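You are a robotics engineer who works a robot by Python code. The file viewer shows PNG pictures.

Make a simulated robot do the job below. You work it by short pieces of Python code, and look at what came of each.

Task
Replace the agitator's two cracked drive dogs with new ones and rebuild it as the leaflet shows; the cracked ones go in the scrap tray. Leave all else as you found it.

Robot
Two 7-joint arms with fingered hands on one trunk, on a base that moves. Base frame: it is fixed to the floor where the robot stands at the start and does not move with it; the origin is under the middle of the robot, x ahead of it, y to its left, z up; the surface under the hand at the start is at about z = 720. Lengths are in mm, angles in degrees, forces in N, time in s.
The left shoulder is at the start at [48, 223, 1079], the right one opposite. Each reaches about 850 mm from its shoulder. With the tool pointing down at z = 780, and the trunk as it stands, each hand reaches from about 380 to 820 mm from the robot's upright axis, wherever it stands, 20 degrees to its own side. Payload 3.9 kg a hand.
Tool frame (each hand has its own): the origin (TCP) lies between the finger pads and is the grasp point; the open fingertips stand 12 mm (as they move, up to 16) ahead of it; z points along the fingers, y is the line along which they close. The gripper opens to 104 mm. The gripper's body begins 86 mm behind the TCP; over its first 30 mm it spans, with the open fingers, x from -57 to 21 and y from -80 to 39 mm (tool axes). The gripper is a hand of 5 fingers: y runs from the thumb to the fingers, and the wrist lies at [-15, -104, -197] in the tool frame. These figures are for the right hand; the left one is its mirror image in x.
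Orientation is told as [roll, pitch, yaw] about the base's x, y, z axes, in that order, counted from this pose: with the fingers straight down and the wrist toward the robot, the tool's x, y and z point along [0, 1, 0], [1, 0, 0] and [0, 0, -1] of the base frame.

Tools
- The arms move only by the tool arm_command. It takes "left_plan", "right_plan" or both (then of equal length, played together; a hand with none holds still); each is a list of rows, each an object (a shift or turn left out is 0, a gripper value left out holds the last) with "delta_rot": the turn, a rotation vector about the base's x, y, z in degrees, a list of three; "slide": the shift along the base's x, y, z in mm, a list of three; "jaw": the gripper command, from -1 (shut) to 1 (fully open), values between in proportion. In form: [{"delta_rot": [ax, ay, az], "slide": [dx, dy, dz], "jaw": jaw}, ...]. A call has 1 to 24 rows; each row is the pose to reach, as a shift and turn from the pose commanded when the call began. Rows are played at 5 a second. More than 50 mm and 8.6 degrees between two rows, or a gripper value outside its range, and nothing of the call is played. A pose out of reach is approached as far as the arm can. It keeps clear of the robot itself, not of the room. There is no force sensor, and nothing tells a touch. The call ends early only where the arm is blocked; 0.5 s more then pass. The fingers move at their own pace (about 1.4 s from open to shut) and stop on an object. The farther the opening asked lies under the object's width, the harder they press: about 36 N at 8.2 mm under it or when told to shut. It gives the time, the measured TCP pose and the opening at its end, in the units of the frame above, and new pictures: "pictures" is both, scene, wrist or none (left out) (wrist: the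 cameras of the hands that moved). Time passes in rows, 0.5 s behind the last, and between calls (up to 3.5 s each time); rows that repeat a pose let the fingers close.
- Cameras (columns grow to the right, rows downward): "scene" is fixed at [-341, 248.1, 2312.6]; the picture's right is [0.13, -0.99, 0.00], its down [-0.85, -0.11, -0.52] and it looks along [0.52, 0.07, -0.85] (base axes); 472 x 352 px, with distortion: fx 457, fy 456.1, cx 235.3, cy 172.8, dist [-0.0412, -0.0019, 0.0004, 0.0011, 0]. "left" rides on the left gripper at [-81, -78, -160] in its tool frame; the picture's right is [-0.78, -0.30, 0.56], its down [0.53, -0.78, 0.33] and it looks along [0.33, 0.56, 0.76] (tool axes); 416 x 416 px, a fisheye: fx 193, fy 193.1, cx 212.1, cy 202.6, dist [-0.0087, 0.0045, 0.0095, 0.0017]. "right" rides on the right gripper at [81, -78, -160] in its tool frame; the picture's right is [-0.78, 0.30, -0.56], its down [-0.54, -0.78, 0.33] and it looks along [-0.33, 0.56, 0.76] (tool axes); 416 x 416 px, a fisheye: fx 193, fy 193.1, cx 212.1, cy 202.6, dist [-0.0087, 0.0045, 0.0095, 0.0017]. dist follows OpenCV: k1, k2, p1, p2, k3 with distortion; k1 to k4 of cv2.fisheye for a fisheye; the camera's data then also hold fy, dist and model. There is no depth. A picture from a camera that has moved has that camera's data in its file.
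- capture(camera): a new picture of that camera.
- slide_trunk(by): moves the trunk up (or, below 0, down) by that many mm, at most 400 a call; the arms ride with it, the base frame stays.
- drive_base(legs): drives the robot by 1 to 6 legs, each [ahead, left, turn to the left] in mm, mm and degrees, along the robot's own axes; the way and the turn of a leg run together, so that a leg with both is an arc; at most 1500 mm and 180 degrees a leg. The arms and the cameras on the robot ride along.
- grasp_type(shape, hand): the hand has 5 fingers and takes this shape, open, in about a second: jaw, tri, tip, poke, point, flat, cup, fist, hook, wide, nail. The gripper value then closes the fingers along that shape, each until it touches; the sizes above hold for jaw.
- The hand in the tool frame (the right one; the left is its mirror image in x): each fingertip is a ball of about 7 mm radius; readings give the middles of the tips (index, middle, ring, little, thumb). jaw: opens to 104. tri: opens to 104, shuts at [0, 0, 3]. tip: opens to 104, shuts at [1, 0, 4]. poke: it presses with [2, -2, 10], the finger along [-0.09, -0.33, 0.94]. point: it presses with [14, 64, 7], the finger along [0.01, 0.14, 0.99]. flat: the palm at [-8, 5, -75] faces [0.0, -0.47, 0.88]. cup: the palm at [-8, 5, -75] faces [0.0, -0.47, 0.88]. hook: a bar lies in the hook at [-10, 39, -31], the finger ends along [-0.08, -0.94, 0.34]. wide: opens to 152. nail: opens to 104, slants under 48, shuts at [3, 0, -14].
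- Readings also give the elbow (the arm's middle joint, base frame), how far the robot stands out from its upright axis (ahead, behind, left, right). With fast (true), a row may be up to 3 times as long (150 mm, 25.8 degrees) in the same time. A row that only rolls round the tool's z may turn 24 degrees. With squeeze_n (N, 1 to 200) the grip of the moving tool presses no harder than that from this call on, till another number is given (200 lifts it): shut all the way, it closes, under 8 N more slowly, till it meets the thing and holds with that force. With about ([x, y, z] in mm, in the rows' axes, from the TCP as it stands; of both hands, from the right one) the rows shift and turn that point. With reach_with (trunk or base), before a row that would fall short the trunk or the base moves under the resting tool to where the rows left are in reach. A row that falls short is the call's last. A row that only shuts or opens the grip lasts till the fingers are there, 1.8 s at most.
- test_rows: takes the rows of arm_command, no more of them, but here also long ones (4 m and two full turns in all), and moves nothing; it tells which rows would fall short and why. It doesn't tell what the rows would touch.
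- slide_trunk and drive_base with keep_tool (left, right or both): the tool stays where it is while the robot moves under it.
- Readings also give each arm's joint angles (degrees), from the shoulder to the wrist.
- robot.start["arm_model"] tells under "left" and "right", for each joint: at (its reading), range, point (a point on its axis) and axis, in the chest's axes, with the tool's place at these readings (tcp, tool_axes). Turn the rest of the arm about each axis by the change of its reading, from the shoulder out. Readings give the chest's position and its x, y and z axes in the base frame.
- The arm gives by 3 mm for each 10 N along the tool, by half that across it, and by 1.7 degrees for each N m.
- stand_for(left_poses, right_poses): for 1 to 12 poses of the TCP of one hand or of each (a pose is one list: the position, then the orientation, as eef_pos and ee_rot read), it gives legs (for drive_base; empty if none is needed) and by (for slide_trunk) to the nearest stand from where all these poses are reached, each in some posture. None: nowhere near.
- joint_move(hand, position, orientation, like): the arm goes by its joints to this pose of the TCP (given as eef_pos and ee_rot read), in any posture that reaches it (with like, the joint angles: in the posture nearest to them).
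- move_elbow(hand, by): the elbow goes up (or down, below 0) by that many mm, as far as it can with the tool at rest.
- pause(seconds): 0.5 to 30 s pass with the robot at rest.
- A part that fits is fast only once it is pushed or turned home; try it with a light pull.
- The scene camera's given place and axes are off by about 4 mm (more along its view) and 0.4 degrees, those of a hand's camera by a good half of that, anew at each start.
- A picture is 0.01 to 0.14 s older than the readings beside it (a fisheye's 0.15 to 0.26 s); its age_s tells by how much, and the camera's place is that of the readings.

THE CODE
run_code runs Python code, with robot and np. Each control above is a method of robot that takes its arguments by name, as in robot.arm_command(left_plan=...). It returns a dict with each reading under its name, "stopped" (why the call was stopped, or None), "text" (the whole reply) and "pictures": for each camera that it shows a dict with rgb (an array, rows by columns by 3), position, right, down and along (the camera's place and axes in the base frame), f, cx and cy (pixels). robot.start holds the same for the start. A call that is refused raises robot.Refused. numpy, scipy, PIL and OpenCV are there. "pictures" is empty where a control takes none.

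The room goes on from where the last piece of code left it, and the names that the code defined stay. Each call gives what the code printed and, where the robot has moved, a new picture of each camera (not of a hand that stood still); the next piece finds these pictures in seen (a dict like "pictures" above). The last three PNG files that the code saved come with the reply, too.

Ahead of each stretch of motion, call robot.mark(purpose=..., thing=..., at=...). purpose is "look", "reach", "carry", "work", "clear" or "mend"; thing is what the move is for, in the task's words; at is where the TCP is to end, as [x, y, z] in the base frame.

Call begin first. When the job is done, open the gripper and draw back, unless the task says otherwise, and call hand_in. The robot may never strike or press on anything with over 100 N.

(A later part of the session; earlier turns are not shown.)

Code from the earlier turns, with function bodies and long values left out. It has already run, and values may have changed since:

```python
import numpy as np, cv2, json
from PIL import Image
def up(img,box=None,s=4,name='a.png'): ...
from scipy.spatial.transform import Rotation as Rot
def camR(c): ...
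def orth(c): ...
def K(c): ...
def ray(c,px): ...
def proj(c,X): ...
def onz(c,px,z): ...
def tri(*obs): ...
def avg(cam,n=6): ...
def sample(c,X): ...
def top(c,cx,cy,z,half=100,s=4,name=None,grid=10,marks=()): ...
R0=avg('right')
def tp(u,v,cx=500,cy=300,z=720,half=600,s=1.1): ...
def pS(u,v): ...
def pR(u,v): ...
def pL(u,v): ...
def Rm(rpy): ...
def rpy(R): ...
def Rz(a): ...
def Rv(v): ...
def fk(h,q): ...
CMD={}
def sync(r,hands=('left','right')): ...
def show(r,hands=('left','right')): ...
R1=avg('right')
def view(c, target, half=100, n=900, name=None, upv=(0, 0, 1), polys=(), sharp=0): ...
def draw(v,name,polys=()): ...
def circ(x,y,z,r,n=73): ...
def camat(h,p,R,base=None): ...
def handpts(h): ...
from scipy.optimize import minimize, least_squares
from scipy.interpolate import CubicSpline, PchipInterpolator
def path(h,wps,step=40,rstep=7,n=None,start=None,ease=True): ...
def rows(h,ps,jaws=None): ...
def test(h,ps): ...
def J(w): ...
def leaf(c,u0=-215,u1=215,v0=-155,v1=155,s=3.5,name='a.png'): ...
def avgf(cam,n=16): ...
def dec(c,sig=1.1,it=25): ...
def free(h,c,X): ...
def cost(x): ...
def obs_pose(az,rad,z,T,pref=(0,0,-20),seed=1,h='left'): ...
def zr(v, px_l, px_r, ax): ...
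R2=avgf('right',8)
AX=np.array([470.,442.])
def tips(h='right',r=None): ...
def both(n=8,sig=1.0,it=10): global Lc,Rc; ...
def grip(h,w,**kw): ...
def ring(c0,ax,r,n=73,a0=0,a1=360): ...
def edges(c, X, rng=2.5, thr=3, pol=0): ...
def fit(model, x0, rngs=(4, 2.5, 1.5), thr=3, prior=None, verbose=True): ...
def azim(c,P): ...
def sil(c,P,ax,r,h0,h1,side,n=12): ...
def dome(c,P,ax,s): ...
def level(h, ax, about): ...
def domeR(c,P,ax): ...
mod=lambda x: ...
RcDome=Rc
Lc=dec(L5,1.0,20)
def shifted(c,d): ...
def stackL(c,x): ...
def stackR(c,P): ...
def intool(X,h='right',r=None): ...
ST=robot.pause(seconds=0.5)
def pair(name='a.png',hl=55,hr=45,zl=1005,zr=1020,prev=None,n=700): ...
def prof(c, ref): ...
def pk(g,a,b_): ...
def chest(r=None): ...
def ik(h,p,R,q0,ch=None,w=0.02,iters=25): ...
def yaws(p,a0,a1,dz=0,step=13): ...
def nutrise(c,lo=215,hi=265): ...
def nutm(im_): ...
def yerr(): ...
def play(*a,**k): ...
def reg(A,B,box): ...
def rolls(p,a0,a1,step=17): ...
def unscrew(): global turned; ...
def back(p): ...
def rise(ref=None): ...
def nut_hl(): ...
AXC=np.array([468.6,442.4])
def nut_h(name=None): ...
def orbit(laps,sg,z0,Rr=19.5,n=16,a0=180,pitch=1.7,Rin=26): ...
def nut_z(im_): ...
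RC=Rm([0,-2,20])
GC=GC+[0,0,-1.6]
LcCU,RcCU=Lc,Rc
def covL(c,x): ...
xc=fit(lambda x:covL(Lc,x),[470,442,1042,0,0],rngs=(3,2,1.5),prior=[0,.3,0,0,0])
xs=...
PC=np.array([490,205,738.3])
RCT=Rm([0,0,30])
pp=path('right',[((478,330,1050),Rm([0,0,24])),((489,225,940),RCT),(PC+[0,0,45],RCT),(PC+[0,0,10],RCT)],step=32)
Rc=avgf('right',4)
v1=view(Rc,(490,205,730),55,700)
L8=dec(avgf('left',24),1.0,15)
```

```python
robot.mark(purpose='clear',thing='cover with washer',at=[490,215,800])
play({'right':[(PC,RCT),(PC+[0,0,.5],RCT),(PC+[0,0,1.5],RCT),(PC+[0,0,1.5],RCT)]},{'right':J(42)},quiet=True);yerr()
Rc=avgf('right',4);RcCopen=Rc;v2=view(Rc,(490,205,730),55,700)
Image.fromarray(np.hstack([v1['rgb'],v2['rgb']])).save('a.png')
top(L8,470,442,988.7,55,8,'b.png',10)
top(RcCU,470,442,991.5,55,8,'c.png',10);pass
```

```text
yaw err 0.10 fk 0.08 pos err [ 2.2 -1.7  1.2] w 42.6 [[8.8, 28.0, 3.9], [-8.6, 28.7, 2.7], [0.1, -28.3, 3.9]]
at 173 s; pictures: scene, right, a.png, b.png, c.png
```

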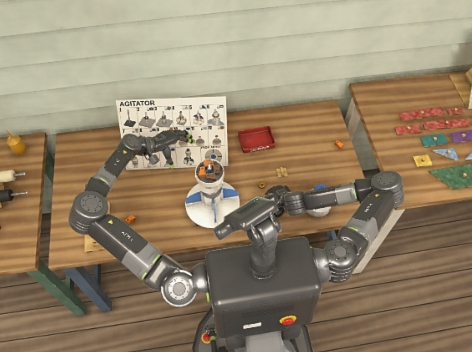

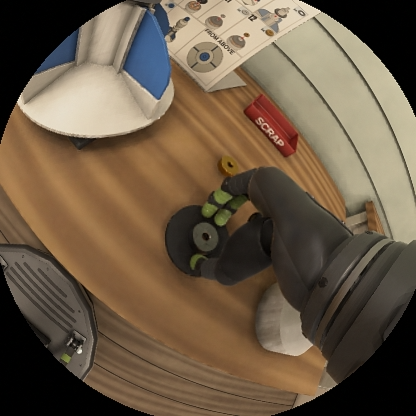

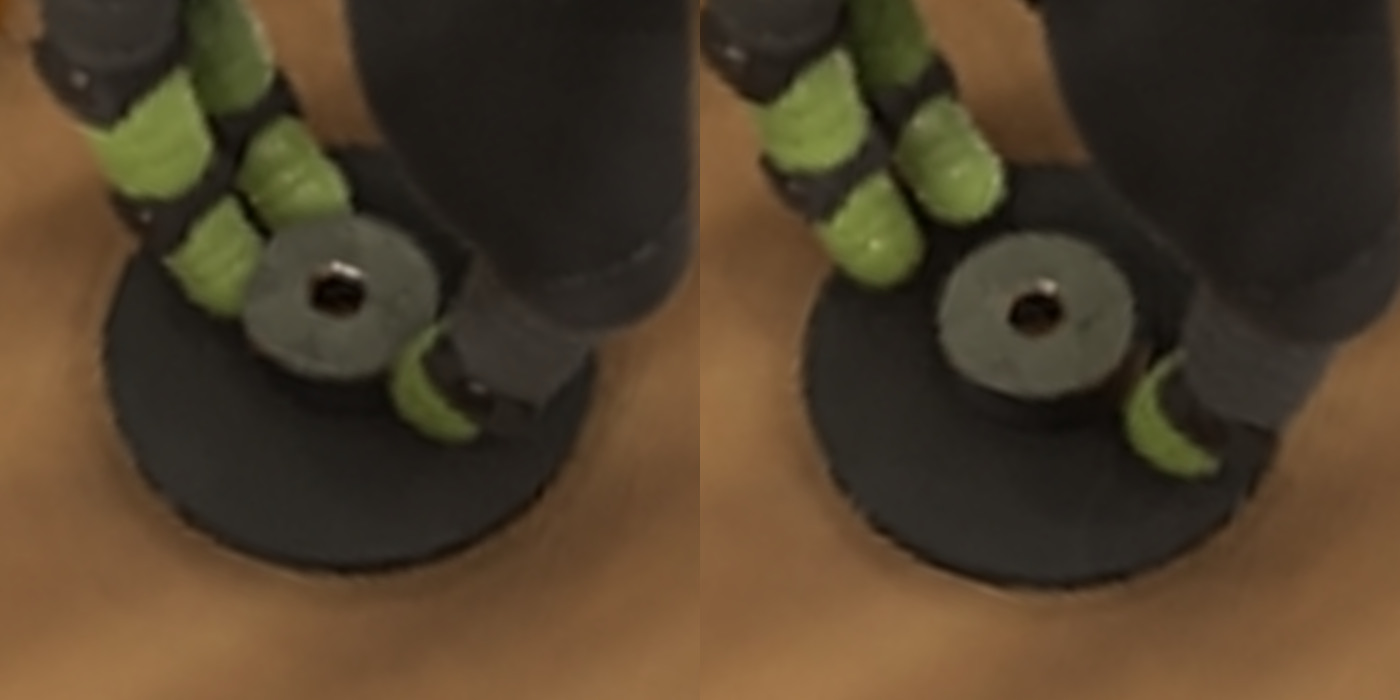

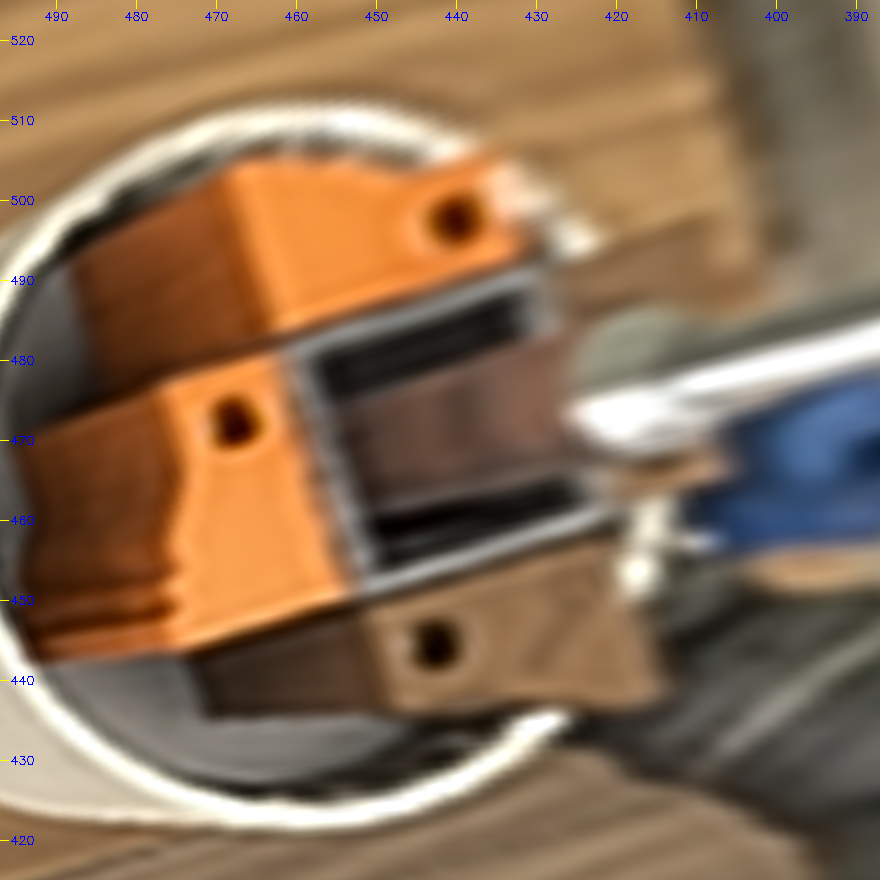

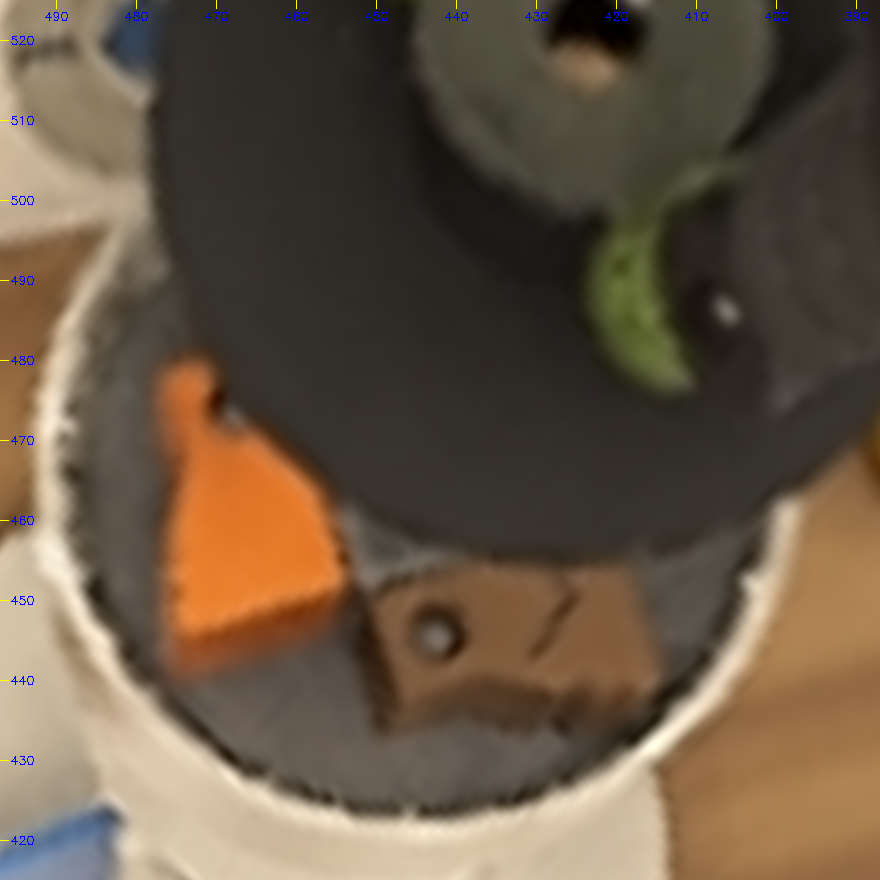

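```python
Sx=avgf('scene',16)
ims=[top(c,825,-39,736,35,6,None,10) for c in(Sx,RcDome,R2)]
ims2=[top(c,363,752,736,35,6,None,10) for c in(Sx,RcCU,R1)]
Image.fromarray(np.vstack([np.hstack(ims),np.hstack(ims2)])).save('a.png')
Image.fromarray(np.hstack([view(c,(825,-39,730),35,450)['rgb'] for c in(RcDome,L8,R0)])).save('b.png')
```

```text
at 173 s; pictures: a.png, b.png
```

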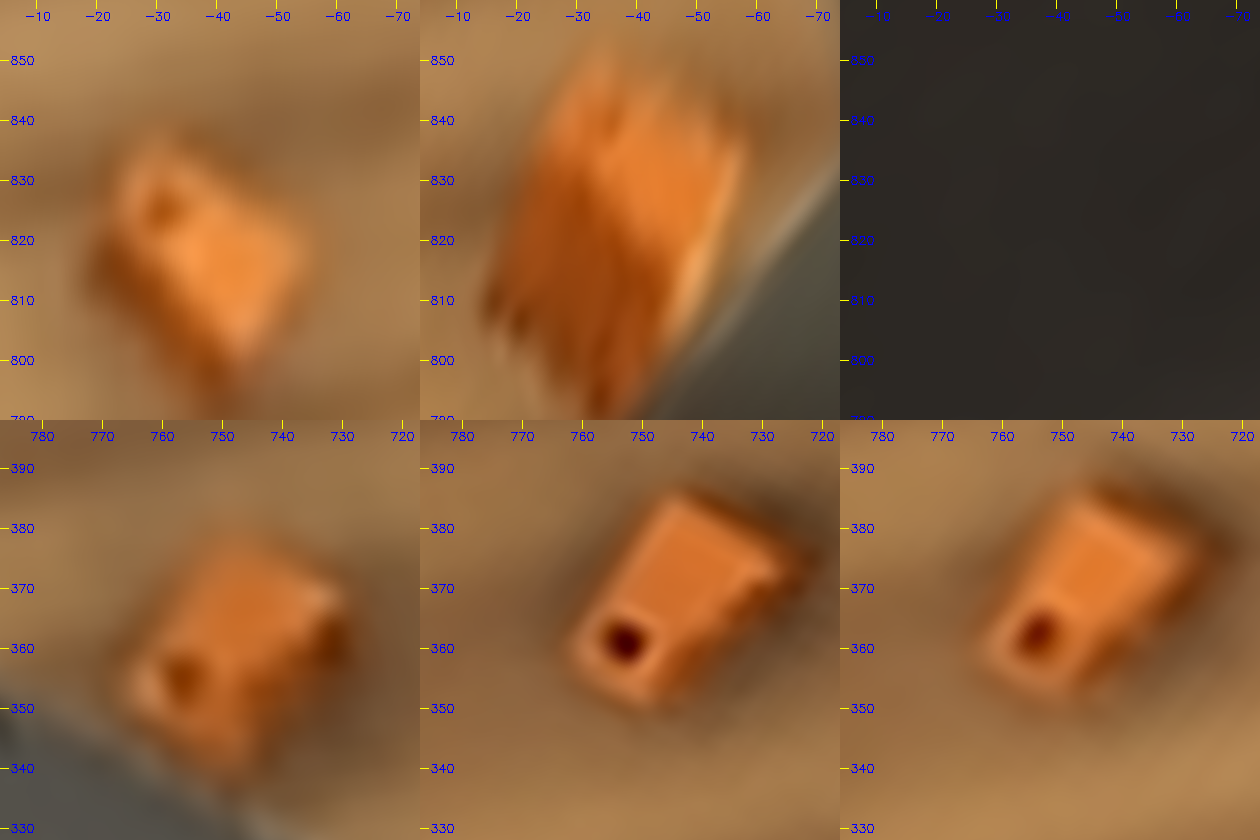

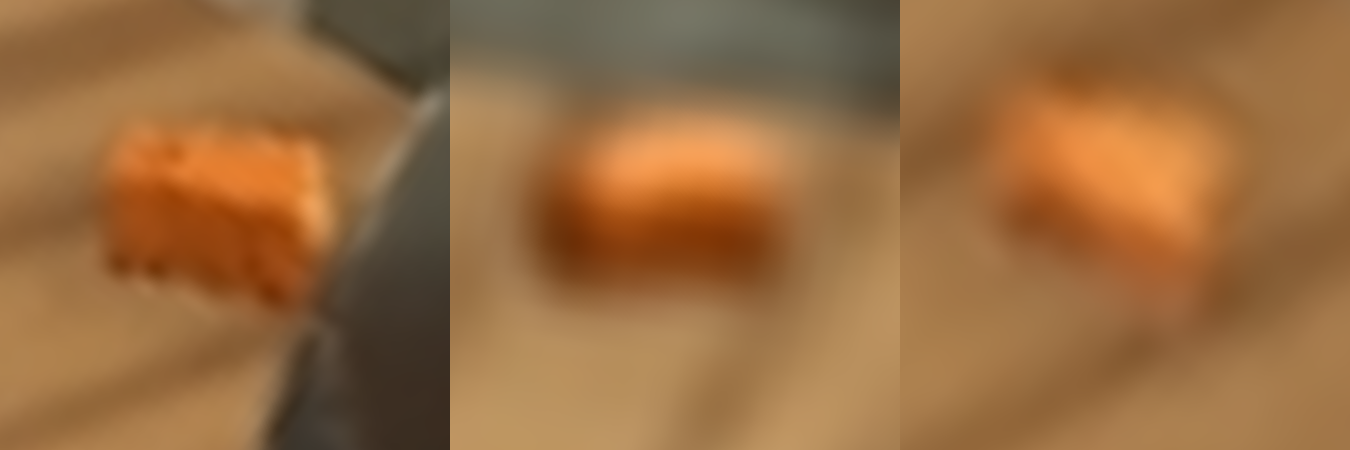

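```python
def Rt(yaw,tilt):
    # tool down at yaw, hand leaning towards tool +x by tilt (about the pinch axis)
    R=Rm([0,0,yaw]);return Rv(R[:,1]*(-tilt))@R
print(Rt(0,25)@[0,0,-100])
cA=np.array([*AXC,986])+25*np.array([np.cos(np.radians(197)),np.sin(np.radians(197)),0]);cB=np.array([*AXC,986])+25*np.array([np.cos(np.radians(287)),np.sin(np.radians(287)),0])
def tryik(h,p,R,dz=0,seeds=None):
    ch=(chest()[0]+[0,0,dz],chest()[1]);out=[]
    base={'right':[[120,6,-90,96,-104,89,-92],[120,6,-90,96,76,-89,88],[90,50,-100,100,-140,50,-110],[90,50,-100,100,40,-50,70]],'left':[[-50,130,45,85,-8,39,121],[40,119,10,106,120,-87,19],[40,119,10,106,-60,87,-160],[60,60,-80,100,140,-50,-70]]}[h]
    for q0 in seeds or base:
        q,e,er,el=ik(h,p,R,q0,ch,w=.1,iters=60)
        out.append((q.round().astype(int).tolist(),el.round().astype(int).tolist()) if e<1.5 and er<1 else None)
    return out
for nm,h,p,R in[('A -73','right',cA,Rt(-73,0)),('A -73 t-20','right',cA,Rt(-73,-20)),('A 107 t25','right',cA,Rt(107,25)),('R 56 t25','right',(820,-40,735),Rt(56,25)),('R -124 t-25','right',(820,-40,735),Rt(-124,-25)),
                ('B 17','right',cB,Rt(17,0)),('B left','left',cB,Rt(17,-25)),('L left','left',(367,747,735),Rt(-35,-25)),('A left','left',cA,Rt(-73,-25)),('tray','right',(800,305,770),Rm([0,-20,25]))]:
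    print(nm);[print('   ',o) for o in tryik(h,p,R)]
```

```text
[ 0.   42.26 90.63]
A -73
    None
    None
    None
    None
A -73 t-20
    ([132, -21, -112, 73, -69, 106, -3], [357, 221, 1251])
    None
    ([132, -21, -112, 73, -69, 106, -3], [357, 221, 1251])
    None
A 107 t25
    None
    ([110, 20, -88, 109, 79, -55, -1], [479, 20, 1158])
    None
    ([114, 20, -93, 109, 81, -51, 0], [474, 19, 1178])
R 56 t25
    None
    ([79, 53, -92, 54, 103, -28, -54], [427, -159, 1020])
    None
    ([79, 53, -91, 54, 102, -28, -54], [426, -160, 1018])
R -124 t-25
    None
    None
    None
    None
B 17
    ([123, 8, -99, 101, -103, 82, -84], [448, 81, 1227])
    ([121, 8, -97, 101, 76, -84, 95], [453, 81, 1218])
    ([122, 8, -98, 101, -104, 84, -85], [452, 81, 1219])
    ([119, 8, -95, 101, 74, -86, 95], [457, 81, 1208])
B left
    None
    None
    None
    ([130, 14, -108, 109, 79, -93, 82], [272, 585, 1255])
L left
    ([-45, 113, 6, 107, -45, -5, 103], [46, 765, 1151])
    ([48, 84, -69, 107, 74, -21, -34], [-31, 765, 1053])
    None
    ([62, 84, -84, 107, 73, -20, -32], [-27, 767, 1059])
A left
    ([-27, 142, 39, 123, -49, 20, 131], [124, 677, 1297])
    ([-39, 133, 55, 123, 111, -31, -33], [131, 715, 1241])
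    None
    ([103, 52, -80, 122, 93, -57, -25], [158, 744, 1113])
tray
    ([86, 24, -103, 61, -149, 30, -108], [480, -3, 1022])
    ([83, 24, -96, 61, 30, -32, 66], [476, -6, 1007])
    ([85, 24, -101, 61, -149, 31, -109], [479, -4, 1018])
    ([80, 25, -90, 61, 30, -33, 62], [473, -8, 996])
at 173 s; pictures: none, as the robot has not moved
```

```python
DL=np.array([367,747,735.])
def tl(h,wps):
    print(robot.test_rows(**{h+'_plan':rows(h,[(np.array(p,float),R) for p,R in wps])})['text'].split('\n')[0])
for tl_ in(-25,-18):
    pre=[((450,700,930),Rt(-35,-15)),(DL+[0,0,80],Rt(-35,tl_)),(DL,Rt(-35,tl_)),(DL+[0,0,100],Rt(-35,tl_))]
    tl('left',pre)
    tl('left',pre+[((400,600,1050),Rt(-10,tl_)),(cB+[0,0,75],Rt(17,tl_)),(cB,Rt(17,tl_))])
    tl('left',pre+[((400,600,1050),Rt(-55,tl_)),(cA+[0,0,75],Rt(-73,tl_)),(cA,Rt(-73,tl_))])
sd=[[110,20,-88,109,79,-55,-1],[103,4,-70,63,118,-91,-57]]
for nm,p,R in[('B197',cB,Rt(197,25)),('B197up',cB+[0,0,60],Rt(197,25)),('A107up',cA+[0,0,60],Rt(107,25))]: print(nm,tryik('right',p,R,seeds=sd))
print(ST['left_joint angles'],ST['right_joint angles'])
```

```text
every row is in reach
left hand would fall short: row 6, 7 (row 6: joint 2 at its end (1 is at the shoulder); short by 77.0 mm and 11.0 degrees; another posture of the arm reaches the last pose; with reach_with the robot looks for a place from which the rows are in reach)
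every row is in reach
every row is in reach
left hand would fall short: row 5, 6, 7 (row 5: joint 2, 7 at its end (1 is at the shoulder); short by 88.0 mm and 9.0 degrees; another posture of the arm reaches the last pose; with reach_with the robot looks for a place from which the rows are in reach)
every row is in reach
B197 [([100, 4, -77, 56, 130, -105, -125], [472, 113, 1107]), ([100, 4, -77, 56, 129, -105, -125], [472, 114, 1106])]
B197up [([106, 1, -76, 50, 134, -110, -123], [464, 124, 1143]), ([106, 1, -75, 50, 134, -110, -123], [464, 124, 1143])]
A107up [([113, 19, -81, 105, 86, -61, -5], [474, 24, 1175]), ([111, 18, -79, 105, 85, -64, -5], [477, 27, 1165])]
[-58.0, 133.7, 49.3, 81.2, -8.2, 38.8, 120.7] [88.3, 50.3, -112.5, 127.8, -152.9, 62.6, -94.1]
at 173 s; pictures: scene
```

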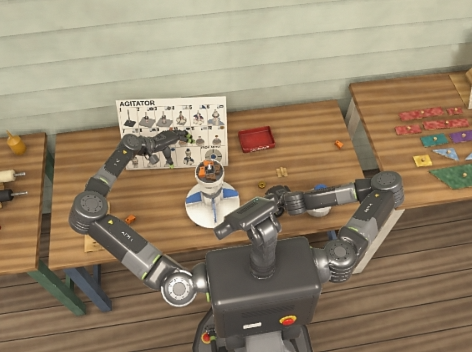

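```python
DR=np.array([822,-40,735.])
for tl_ in(0,-15,-30):
    print(tl_);tl('right',[((560,150,950),Rt(-20,0)),((680,50,900),Rt(-80,tl_)),(DR+[0,0,70],Rt(-124,tl_)),(DR,Rt(-124,tl_))])
    r=robot.stand_for(right_poses=[[*map(float,DR),*map(float,rpy(Rt(-124,tl_)))]]);print(r['text'])
for tl_ in(-15,-20,-25):
    tl('right',[((490,300,1060),Rt(0,0)),(cA+[0,0,70],Rt(-73,tl_)),(cA,Rt(-73,tl_))])
sd=[[90,50,-100,60,-100,100,0],[90,30,-100,40,-90,100,30],[70,30,-60,40,-90,100,30]]
for d in((0,0,-150),(50,0,0),(80,-30,0),(100,-60,0),(50,0,-100)):
    ch=(chest()[0]+d,chest()[1])
    for tl_ in(0,-20):
        q,e,er,el=min([ik('right',DR,Rt(-124,tl_),s,ch,w=.1,iters=60) for s in sd],key=lambda o:o[1]+o[2]);print(d,tl_,q.round(),round(e,1),round(er,1),el.round())
```

```text
0
right hand would fall short: row 3, 4 (row 3: the arm is stretched; short by 75.0 mm and 17.0 degrees; the last pose is in reach with the trunk moved by -200.0 mm; with reach_with the robot looks for a place from which the rows are in reach)
legs: [[225.0, -75.0, 0.0]]
by: 0.0
-15
right hand would fall short: row 3, 4 (row 3: the arm is stretched; short by 40.0 mm and 9.0 degrees; the last pose is in reach with the trunk moved by -200.0 mm; with reach_with the robot looks for a place from which the rows are in reach)
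legs: [[150.0, 0.0, 0.0]]
by: -100.0
-30
right hand would fall short: row 3, 4 (row 3: the arm is stretched; short by 13.0 mm and 3.0 degrees; the last pose is in reach with the trunk moved by -150.0 mm; with reach_with the robot looks for a place from which the rows are in reach)
legs: [[75.0, 0.0, 0.0]]
by: -200.0
right hand would fall short: row 2 (row 2: the arm would meet the robot's body; short by 8.0 mm and 4.0 degrees; another posture of the arm reaches the last pose; with reach_with the robot looks for a place from which the rows are in reach)
right hand would fall short: row 2 (row 2: the arm would meet the robot's body; short by 5.0 mm and 3.0 degrees; another posture of the arm reaches the last pose; with reach_with the robot looks for a place from which the rows are in reach)
right hand would fall short: row 2 (row 2: the arm would meet the robot's body; short by 3.0 mm and 2.0 degrees; another posture of the arm reaches the last pose; with reach_with the robot looks for a place from which the rows are in reach)
(0, 0, -150) 0 [ 102.   23. -109.   20.  -99.  111.  -48.] 69.5 3.4 [486.   6. 956.]
(0, 0, -150) -20 [  99.   20. -112.   20. -107.  102.  -35.] 25.0 0.8 [487.  23. 940.]
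(50, 0, 0) 0 [  87.   23. -107.   20.  -97.  101.  -41.] 43.0 1.3 [ 531.    4. 1026.]
(50, 0, 0) -20 [  82.   14. -105.    9. -112.   91.  -32.] 3.5 0.6 [523.  51. 999.]
(80, -30, 0) 0 [  84.   21.  -93.   20. -111.  105.  -39.] 18.9 0.9 [ 559.  -14. 1015.]
(80, -30, 0) -20 [  87.   24. -110.   39. -107.   96.  -14.] 0.0 0.0 [ 560.  -34. 1026.]
(100, -60, 0) 0 [  83.    8. -104.    3. -101.  102.  -47.] 5.9 0.1 [ 568.   28. 1002.]
(100, -60, 0) -20 [  89.   24. -113.   46. -104.   98.   -7.] 0.0 0.0 [ 582.  -64. 1034.]
(50, 0, -100) 0 [  94.   24.  -94.   20. -113.  111.  -46.] 29.2 1.6 [536.   1. 968.]
(50, 0, -100) -20 [  97.   26. -112.   35. -105.  101.  -24.] 0.0 0.0 [535. -13. 977.]
at 173 s; pictures: scene
```

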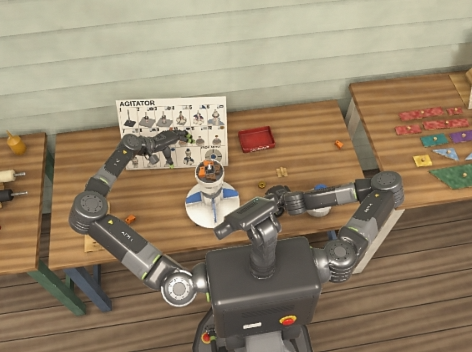

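```python
CA=16.2
def uv(a): return np.array([np.cos(np.radians(a)),np.sin(np.radians(a)),0])
GP={'right':np.array([.5,0,3.2]),'left':np.array([-.5,0,3.2])}
def tcp_for(h,X,R): return np.array(X,float)-R@GP[h]
nA,nB=CA+180,CA+270
XA=np.array([*AXC,983.8])+26*uv(nA);XB=np.array([*AXC,983.8])+26*uv(nB)
RB=Rt(nB-90,30);RA=Rt(nA-90,30)
def spin(wps):
    # wps: (pos,yaw,tilt,pitch) with unwrapped yaw; dense poses
    A=np.array([np.r_[w[0],w[1],w[2],w[3] if len(w)>3 else 0] for w in wps],float)
    d=np.maximum(np.linalg.norm(np.diff(A[:,:3],axis=0),axis=1)/42,np.linalg.norm(np.diff(A[:,3:],axis=0),axis=1)/7.6);T=np.r_[0,np.cumsum(np.maximum(d,1e-3))]
    f=PchipInterpolator(T,A);N=int(np.ceil(T[-1]))
    while True:
        s=np.arange(N+1)/N;a=min(.3,1.5/N);v=1/(1-a)
        s=np.where(s<a,v*s*s/(2*a),np.where(s>1-a,1-v*(1-s)**2/(2*a),v*(s-a/2)))
        B=f(s*T[-1]);out=[(b[:3],Rv(Rm([0,0,b[3]])[:,0]*b[5])@Rt(b[3],b[4])) for b in B]
        Q=Rot.from_matrix([o[1] for o in out])
        if np.linalg.norm(np.diff(B[:,:3],axis=0),axis=1).max()<49 and np.degrees((Q[1:]*Q[:-1].inv()).magnitude()).max()<8.45: return out[1:]
        N+=1
def sim(h,ps,q0=None):
    q=np.array(q0 if q0 is not None else ST[h+'_joint angles']);o=[]
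    for p_,R_ in ps:
        q,e,er,el=ik(h,p_,R_,q,w=.05,iters=12);o.append((q.copy(),e,er,el))
    return o
def clear(h,ps,zmax=1035):
    m=999
    for p_,R_ in ps:
        H=p_+handpts(h)@R_.T;k=H[:,2]<zmax
        if k.any(): m=min(m,np.hypot(*(H[k,:2]-AX).T).min())
    return round(m)
HB=tcp_for('right',XB,RB)
p1=np.array([495,200,800.])
pp=spin([(p1,30,0),((520,170,860),-60,0),((520,180,900),-130,10),((500,270,1030),nB-450,27),(HB+[0,-8,62],nB-450,30),(HB+[0,0,42],nB-450,30)])
print(len(pp));test('right',pp);print(clear('right',pp[:-6]))
for (q,e,er,el),(p_,_) in list(zip(sim('right',pp),pp))[::3]: print(p_.round(),q.round(),round(e,1),round(er,1),el.round())
```

```text
37
right hand would fall short: row 19, 20, 21, 22, 23, 24 (row 19: joint 7 at its end (1 is at the shoulder); short by 12.0 mm and 134.0 degrees; another posture of the arm reaches the last pose; with reach_with the robot looks for a place from which the rows are in reach)
right fingertips at the last pose, as now bent (base frame): [[451.0, 401.0, 1022.0], [447.0, 415.0, 1032.0], [485.0, 410.0, 1091.0], [484.0, 417.0, 1101.0], [504.0, 424.0, 1027.0]]
126
[496. 199. 802.] [  95.   53. -108.  132. -142.   68.  -97.] 0.0 0.0 [ 436. -156. 1072.]
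[504. 189. 815.] [  94.   49. -104.  133. -139.   84.  -81.] 0.0 0.0 [ 447. -137. 1069.]
[511. 180. 828.] [  98.   43. -104.  130. -132.   96.  -64.] 0.0 0.0 [ 462. -108. 1084.]
[516. 174. 841.] [ 105.   37. -109.  125. -119.  102.  -45.] 0.0 0.0 [ 472.  -75. 1116.]
[519. 171. 853.] [ 112.   31. -114.  118. -104.  102.  -29.] 0.0 0.0 [ 474.  -43. 1154.]
[520. 170. 864.] [ 117.   26. -119.  110.  -89.  101.  -16.] 0.0 0.0 [ 471.  -17. 1182.]
[520. 171. 873.] [ 119.   22. -122.  101.  -75.  102.   -7.] 0.0 0.0 [ 469.    1. 1193.]
[520. 174. 882.] [ 119.   21. -123.   91.  -62.  103.    1.] 0.0 0.0 [ 469.    5. 1193.]
[520. 179. 895.] [ 118.   23. -122.   84.  -51.  105.   10.] 0.0 0.0 [ 470.   -5. 1188.]
[516. 199. 944.] [ 120.   27. -118.   79.  -37.  105.   23.] 0.0 0.0 [ 466.  -28. 1193.]
[ 503.  256. 1022.] [ 122.   29. -110.   76.  -24.  100.   38.] 0.0 0.0 [ 459.  -37. 1207.]
[ 483.  356. 1045.] [ 120.   16. -104.   66.  -21.   97.   43.] 0.0 0.0 [ 464.   38. 1206.]
[ 476.  416. 1029.] [ 116.    6. -102.   57.  -23.   96.   43.] 0.0 0.0 [ 461.   95. 1189.]
at 173 s; pictures: scene
```

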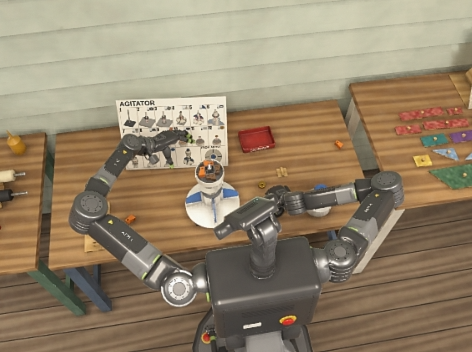

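```python
def rows(h,ps,jaws=None):
    p0,R0_=CMD[h];out=[];last=np.zeros(3)
    for i,(p,R) in enumerate(ps):
        rv=Rot.from_matrix(R@R0_.T).as_rotvec(degrees=True);a=np.linalg.norm(rv)
        if a>90:
            alt=rv*(1-360/a)
            if np.linalg.norm(alt-last)<np.linalg.norm(rv-last): rv=alt
        last=rv
        d={'slide':[float(v) for v in p-p0],'delta_rot':[float(v) for v in rv]}
        if jaws is not None and jaws[i] is not None: d['jaw']=float(jaws[i])
        out.append(d)
    return out
test('right',pp+[(HB,RB)])
def seg_clear(h,ps,pt,q0=None):
    # least distance of forearm and wrist from a point
    Cp,CR=chest();m=999
    for (q,e,er,el) in sim(h,ps,q0):
        pts=Cp+fk(h,q)[2]@CR.T
        for t in np.linspace(0,1,8): m=min(m,np.linalg.norm(pts[3]*(1-t)+pts[5]*t-pt))
    return round(m)
print('dome',min(np.linalg.norm(p_+handpts('right')@R_.T-[534,36,810],axis=1).min() for p_,R_ in pp))
```

```text
every row is in reach
right fingertips at the last pose, as now bent (base frame): [[451.0, 401.0, 980.0], [447.0, 415.0, 990.0], [485.0, 410.0, 1049.0], [484.0, 417.0, 1059.0], [504.0, 424.0, 985.0]]
dome 75.96630421241458
at 173 s; pictures: scene
```

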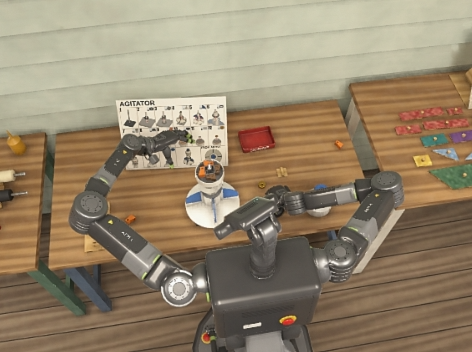

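```python
play({'right':path('right',[((492,203,800),RCT)],step=25)},quiet=True)
robot.mark(purpose='reach',thing='cracked drive dog (right)',at=list(map(float,HB)))
r=robot.grasp_type(shape='tip',hand='right');print(r['right_fingertips'])
pp=spin([(CMD['right'][0],30,0),((515,190,875),-50,0),((520,185,915),-130,10),((500,270,1035),nB-450,27),(HB+[0,-10,62],nB-450,30),(HB+[0,0,32],nB-450,30)])
print('dome',min(np.linalg.norm(p_+handpts('right')@R_.T-[534,36,810],axis=1).min() for p_,R_ in pp),clear('right',pp[:-7]))
play({'right':pp+pp[-1:]},{'right':J(42)});print(ST['right_fingertips'])
both(12,1.0,15)
vL=view(Lc,(*AX,1020),70,1000,'a.png');vR=view(Rc,XB+[0,0,12],60,1000,'b.png',polys=list(tips()))
```

```text
[[1.5, 58.7, 2.7], [-8.8, -4.5, -43.5], [-25.3, -6.5, -54.4], [-36.0, -7.7, -62.1], [-0.2, -59.1, 1.6]]
dome 103.88661332812508 122
right [476.4, 415.2, 1018.8] [-29.7, -0.2, -163.7] w 40.5 q [113.1, 6.4, -104.1, 57.1, -23.2, 94.8, 40.9] el [459.2, 96.5, 1191.4]
t 184.2 stopped None base [47.8, 221.0, 17.2] chest [50.2, 220.0, 1106.6]
 err [ 0.22 -1.11 -0.02] [-0.34  0.11  0.1 ]
[[0.2, 28.5, 4.7], [-9.4, -4.0, -47.4], [-25.3, -6.5, -54.4], [-36.0, -7.7, -62.1], [-0.6, -28.9, 3.0]]
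at 184 s; pictures: scene, right, a.png, b.png
```

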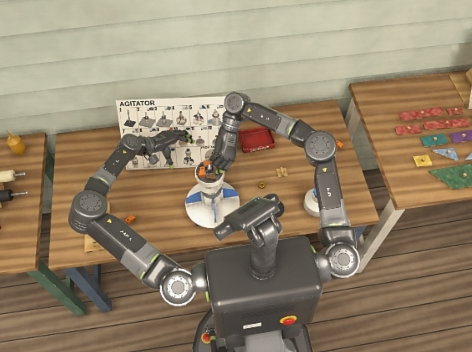

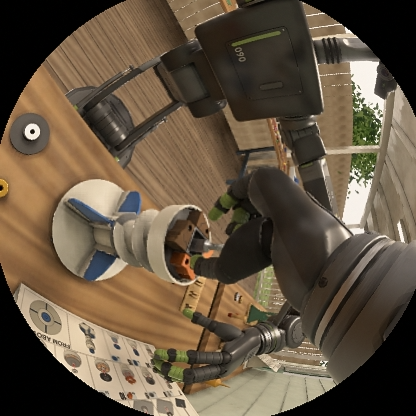

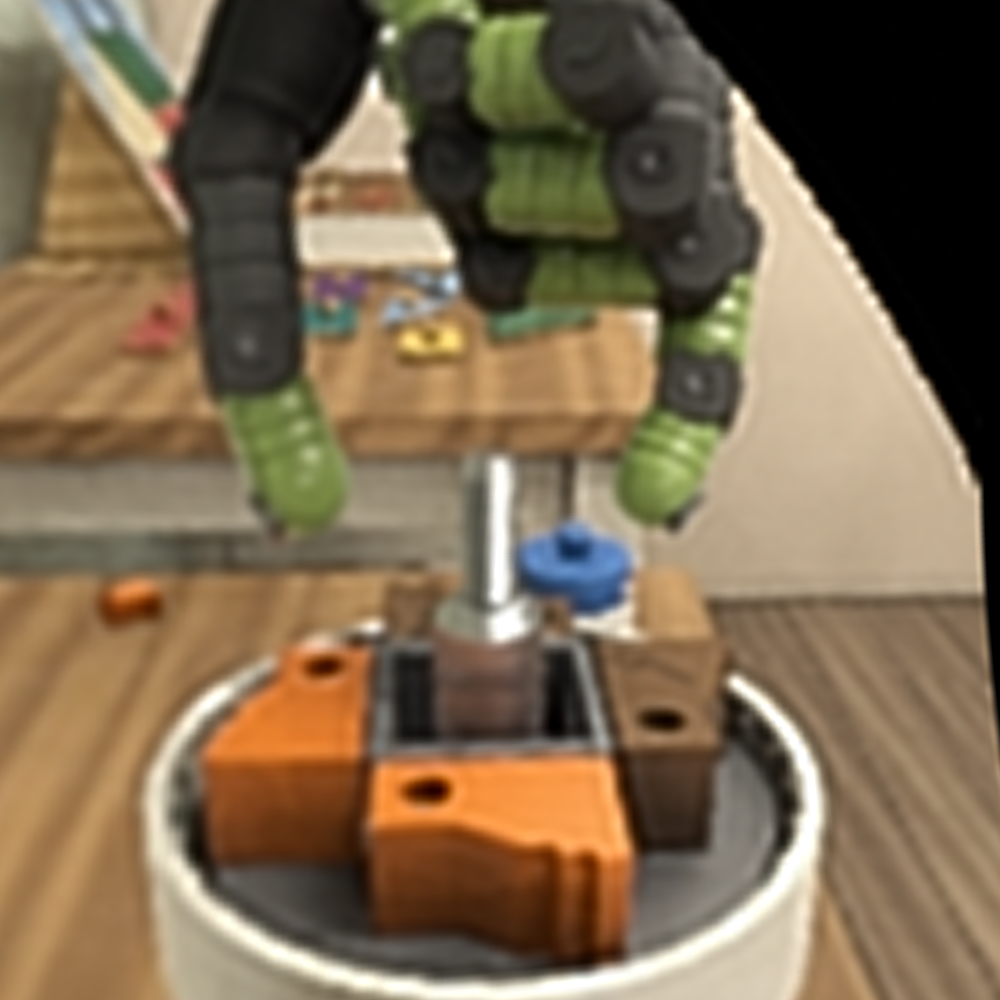

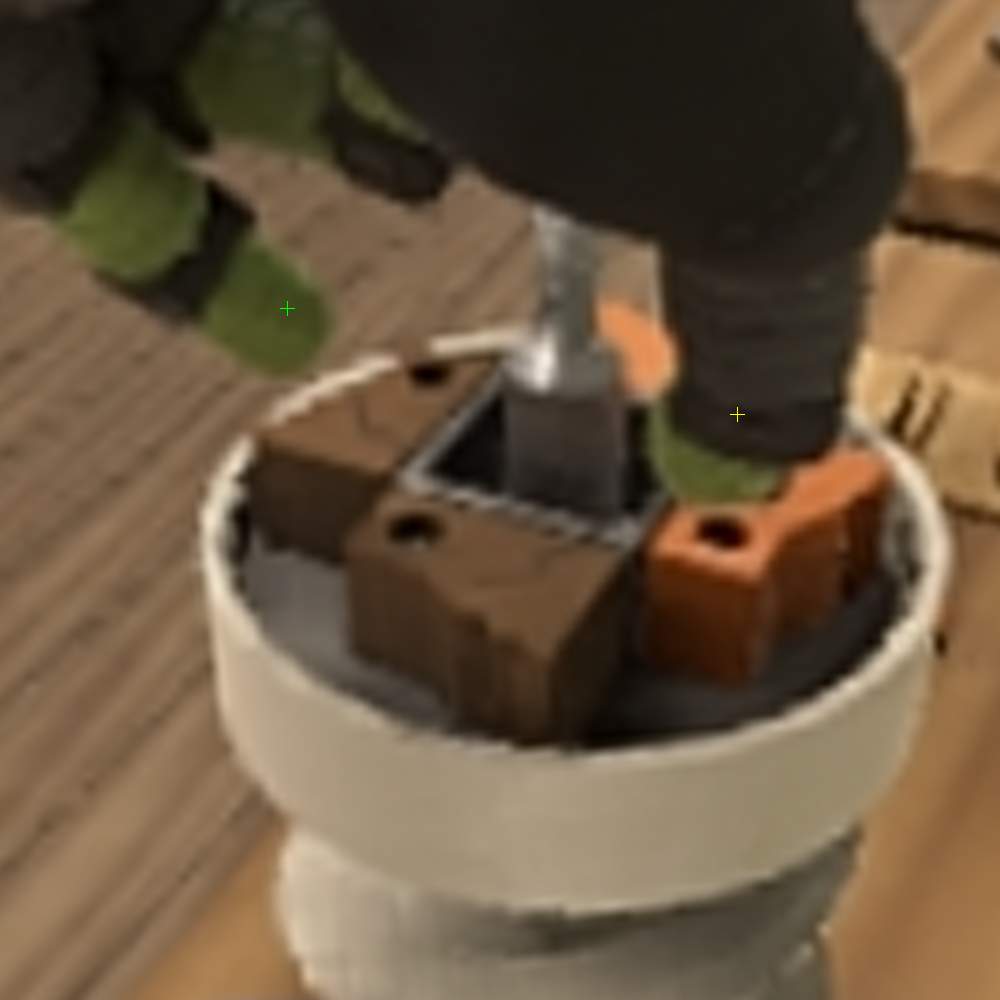

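```python
KEY=['hole','ni','no','wi','wo']
def dogpt(s,k):
    nin,t0,t1,nn,nw,hn,ht,H=s
    b=k.endswith('b');k=k[:-1] if b else k
    n,t={'hole':(hn,ht),'ni':(nin,t0),'no':(nn,t0),'wi':(nin,t1),'wo':(nw,t1)}[k];return np.array([n,t,-H if b else 0])
def slot(P,ca,i): return np.array(P,float),Rz(ca+90*i)   # i: 0 C, 1 D, 2 A, 3 B
cR=[(3,'hole',415,528),(3,'no',347,541),(3,'ni',397,487),(3,'wi',628,548),(3,'wo',551,658),(2,'hole',430,373),(2,'wo',253,437),(2,'wi',385,477),(0,'hole',718,534),(0,'ni',645,552),(0,'no',757,578),(0,'wo',885,455),(0,'nob',752,685),(0,'nib',645,660),(3,'nob',355,650)]
cL=[(1,'hole',428,790),(1,'ni',378,762),(1,'no',370,828),(1,'wi',611,757),(1,'wo',631,858),(0,'hole',321,666),(0,'wo',207,762),(0,'wi',364,757),(2,'hole',660,720),(2,'ni',617,755),(2,'no',719,752),(1,'nob',377,930),(0,'wob',220,862),(2,'nob',708,845)]
def res(x):
    s=x[:8];o=[]
    for v,cl,P in((vR,cR,x[9:12]),(vL,cL,x[12:15])):
        for i,k,u,w in cl: o+=list((proj(v,P+Rz(x[8]+90*i)@dogpt(s,k))-[u,w])/5)
    return np.r_[o,(x[9:12]-x[12:15])/2.5]
s_=least_squares(res,[17.3,-15.5,15.5,32,39.5,25,-8.5,16,16.2,470,442,990,470,442,990]);x=s_.x;print(x,np.abs(s_.fun).max())
DSH=x[:8];CA=x[8];PR=x[9:12];PL=x[12:15]
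def outline(s,z=0):
    nin,t0,t1,nn,nw,hn,ht,H=s
    return np.array([(nin,t0,z),(nin,t1,z),(nw,t1,z),(nw-1.5,t1-8,z),(nn,t0+13,z),(nn,t0,z),(nin,t0,z)])
def dogpolys(P,R,s=None):
    s=DSH if s is None else s
    return [P+outline(s)@R.T,P+circ(s[5],s[6],0,3.2,25)@R.T]
draw(vR,'a.png',sum([dogpolys(*slot(PR,CA,i)) for i in range(4)],[]));draw(vL,'b.png',sum([dogpolys(*slot(PL,CA,i)) for i in range(4)],[]))
tp_=tips();Rs=Rz(CA+270)
print('tips in seat frame (n,t,z) by the right camera',(tp_[[0,4]]-PR)@Rs)
for j,px in((0,(657,483)),(4,(305,487))):
    d=ray(vL,px);X=Lc['position']+d*((tp_[j]-Lc['position'])@d);print('by left',(X-PL)@Rs)
```

```text
[ 17.83 -15.85  16.02  31.64  38.92  24.86  -9.14  16.76  17.45 467.89 438.86 989.33 472.25 441.12 987.84] 1.7422987561930086
tips in seat frame (n,t,z) by the right camera [[ 22.4  -27.44  25.38]
 [ 23.7   29.95  27.06]]
by left [ 23.11 -28.63  24.74]
by left [23.03 27.64 25.27]
at 184 s; pictures: a.png, b.png
```

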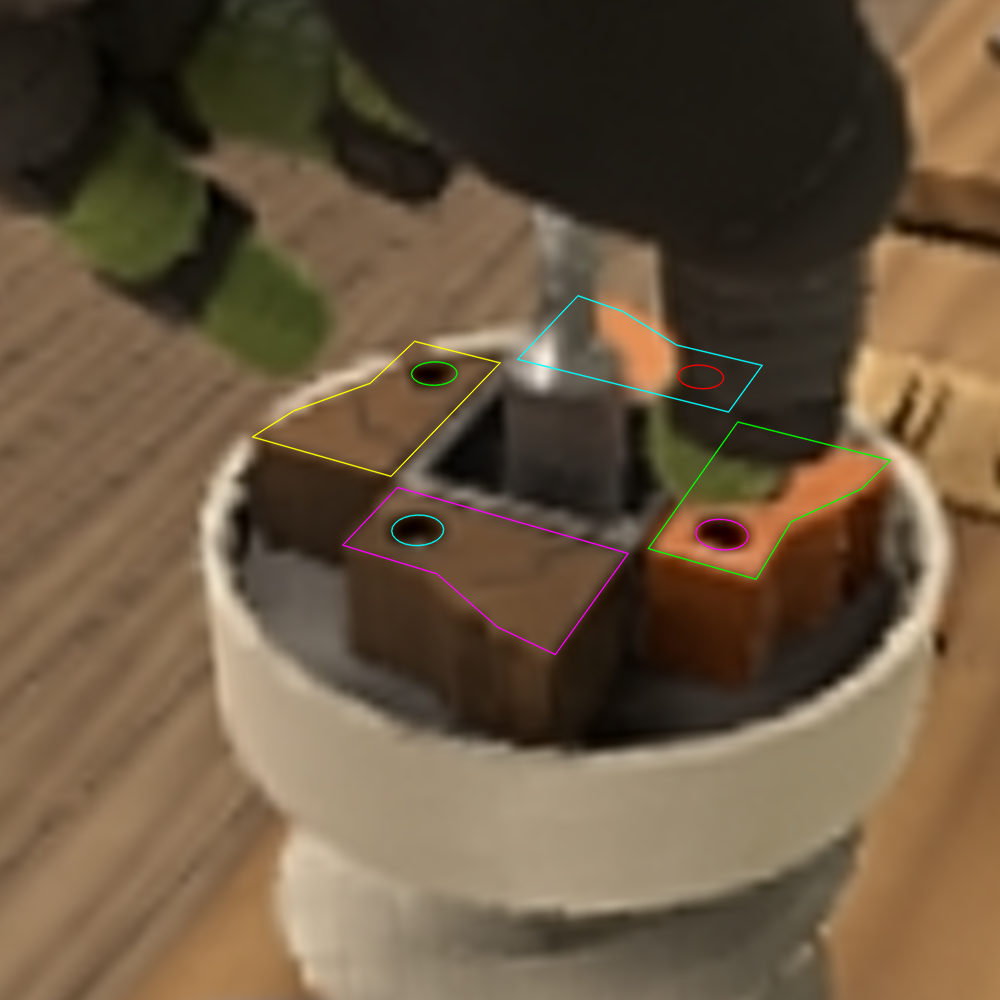

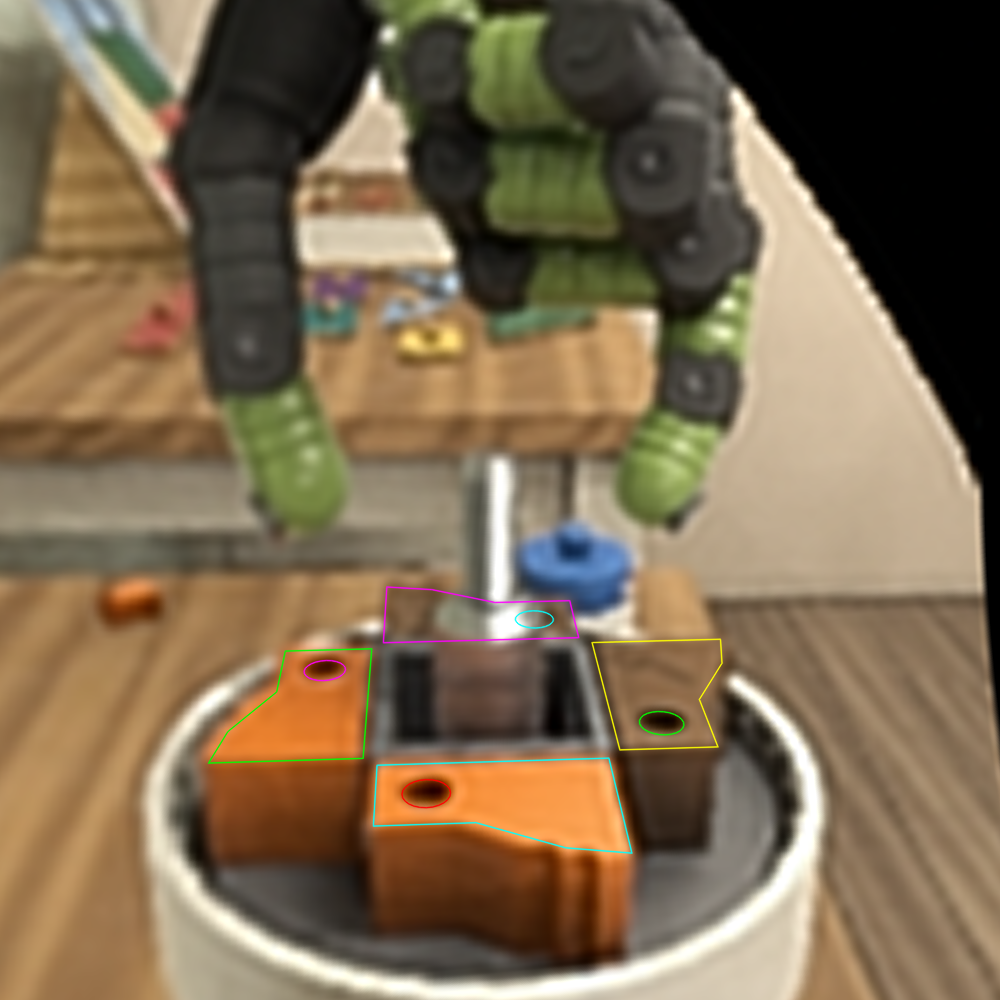

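```python
def rel(v,P): d=dict(v);d['position']=v['position']-P;return d
for nm,a,b in(('index',(657,483),(275,320)),('thumb',(305,487),(712,440))):
    X,e=tri((rel(vL,PL),a),(rel(vR,PR),b));print(nm,X@Rs,e)
```

```text
index [ 23.75 -28.57  24.33] [0.2, 0.2]
thumb [25.54 27.93 24.31] [0.0, 0.0]
at 184 s; pictures: none, as the robot has not moved
```

```python
RB=Rt(CA-180+.2,30)
HB=CMD['right'][0]+Rs@[1.9,.3,-30]
pp=[(HB+[0,0,d],RB) for d in(25,18,11,5,1.5,0,0)]
play({'right':pp},quiet=True);yerr()
both(12,1.0,15)
vL=view(Lc,(*AX,1005),60,900,'a.png');vR=view(Rc,XB+[0,0,6],50,900,'b.png',polys=list(tips()))
```

```text
yaw err -0.25 fk -0.13 pos err [ 0.16 -1.99  0.68] w 40.5 [[0.2, 28.5, 4.7], [-9.4, -4.0, -47.4], [-0.6, -28.9, 3.0]]
at 186 s; pictures: scene, right, a.png, b.png
```

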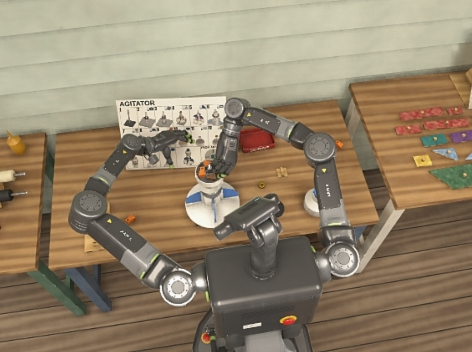

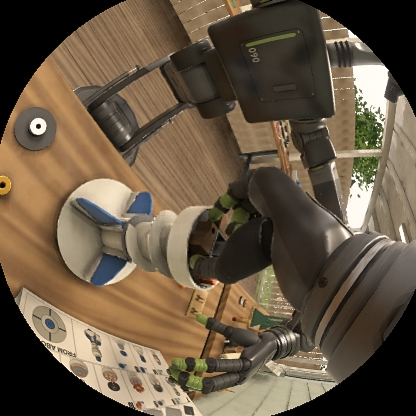

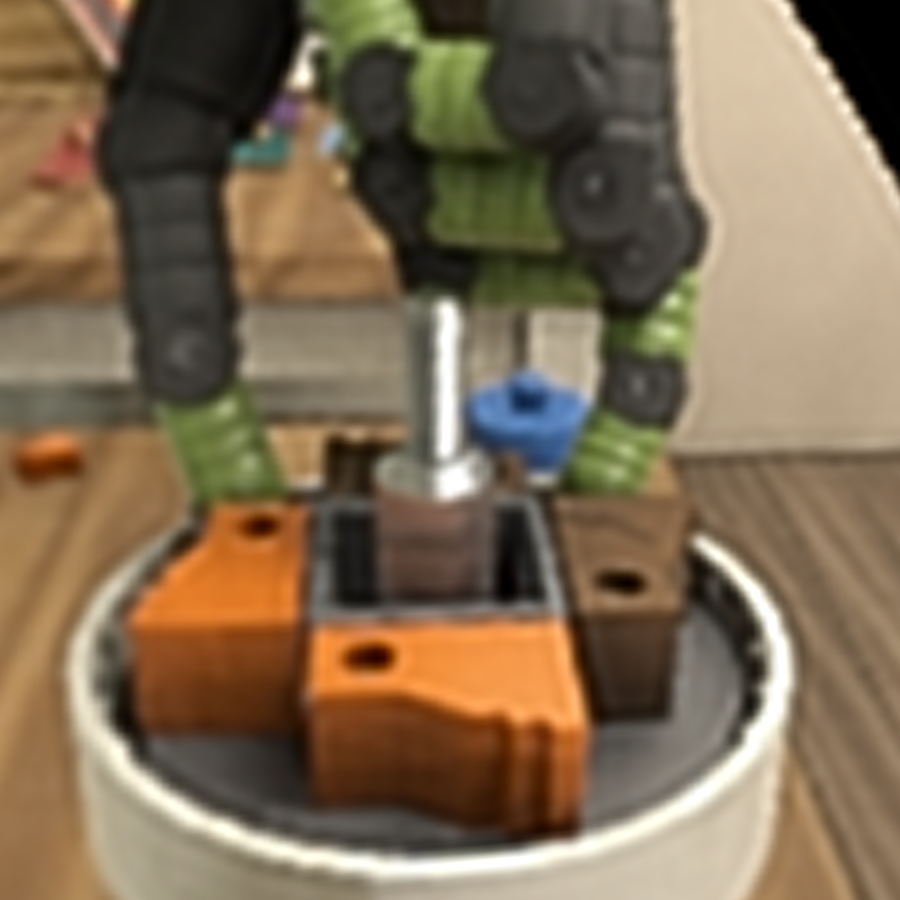

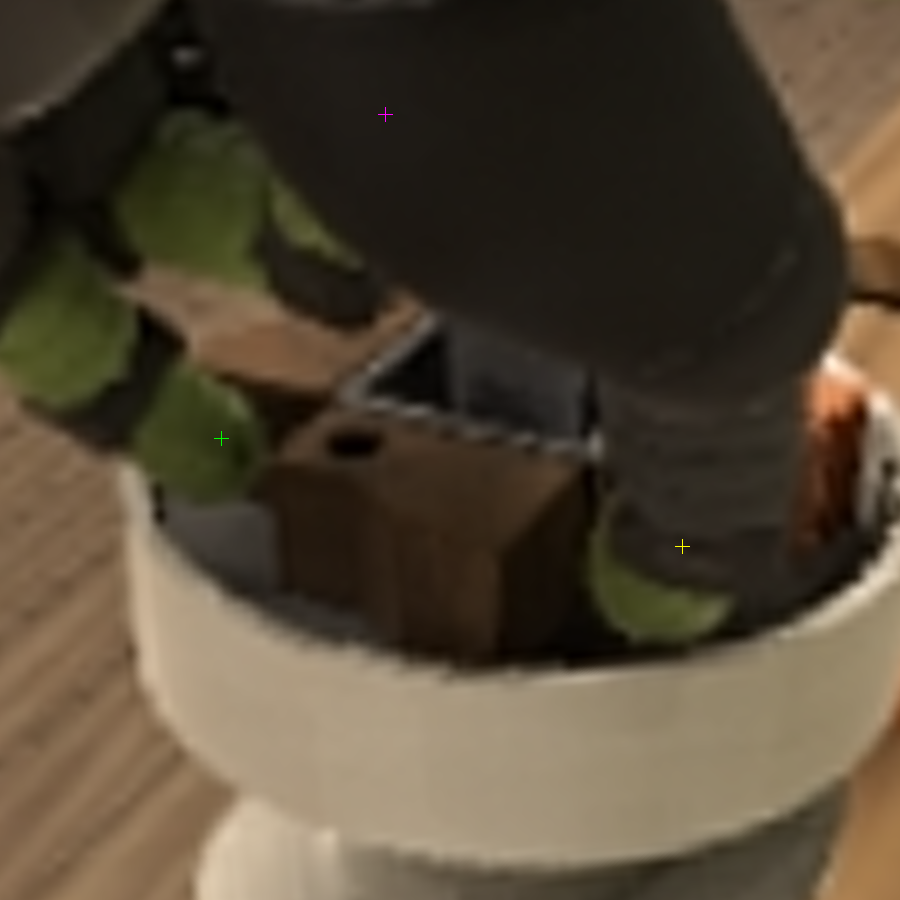

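```python
grip('right',20,squeeze_n=12,quiet=True);yerr()
both(8,1.0,15);LB0,RB0=Lc,Rc
v1=view(Lc,(*AX,1005),55,700);w1=view(Rc,XB+[0,0,6],45,700)
robot.mark(purpose='carry',thing='cracked drive dog (right)',at=[805,310,765])
play({'right':[(HB+[0,0,d],RB) for d in(2,5,9,13,17,20,22,22)]},quiet=True);yerr()
both(12,1.0,15);LB1,RB1=Lc,Rc;STB1=ST
v2=view(Lc,(*AX,1005),55,700);w2=view(Rc,XB+[0,0,6],45,700)
Image.fromarray(np.vstack([np.hstack([v1['rgb'],w1['rgb']]),np.hstack([v2['rgb'],w2['rgb']])])).save('a.png')
```

```text
yaw err -0.25 fk -0.12 pos err [ 0.36 -1.99 -0.12] w 26.7 [[0.1, 19.0, 3.9], [-8.4, -2.7, -52.8], [0.2, -22.3, 3.1]]
yaw err -0.25 fk -0.17 pos err [ 1.26 -2.19  0.28] w 26.2 [[0.1, 19.0, 3.9], [-8.7, -2.6, -58.3], [0.2, -22.3, 3.1]]
at 189 s; pictures: scene, right, a.png
```

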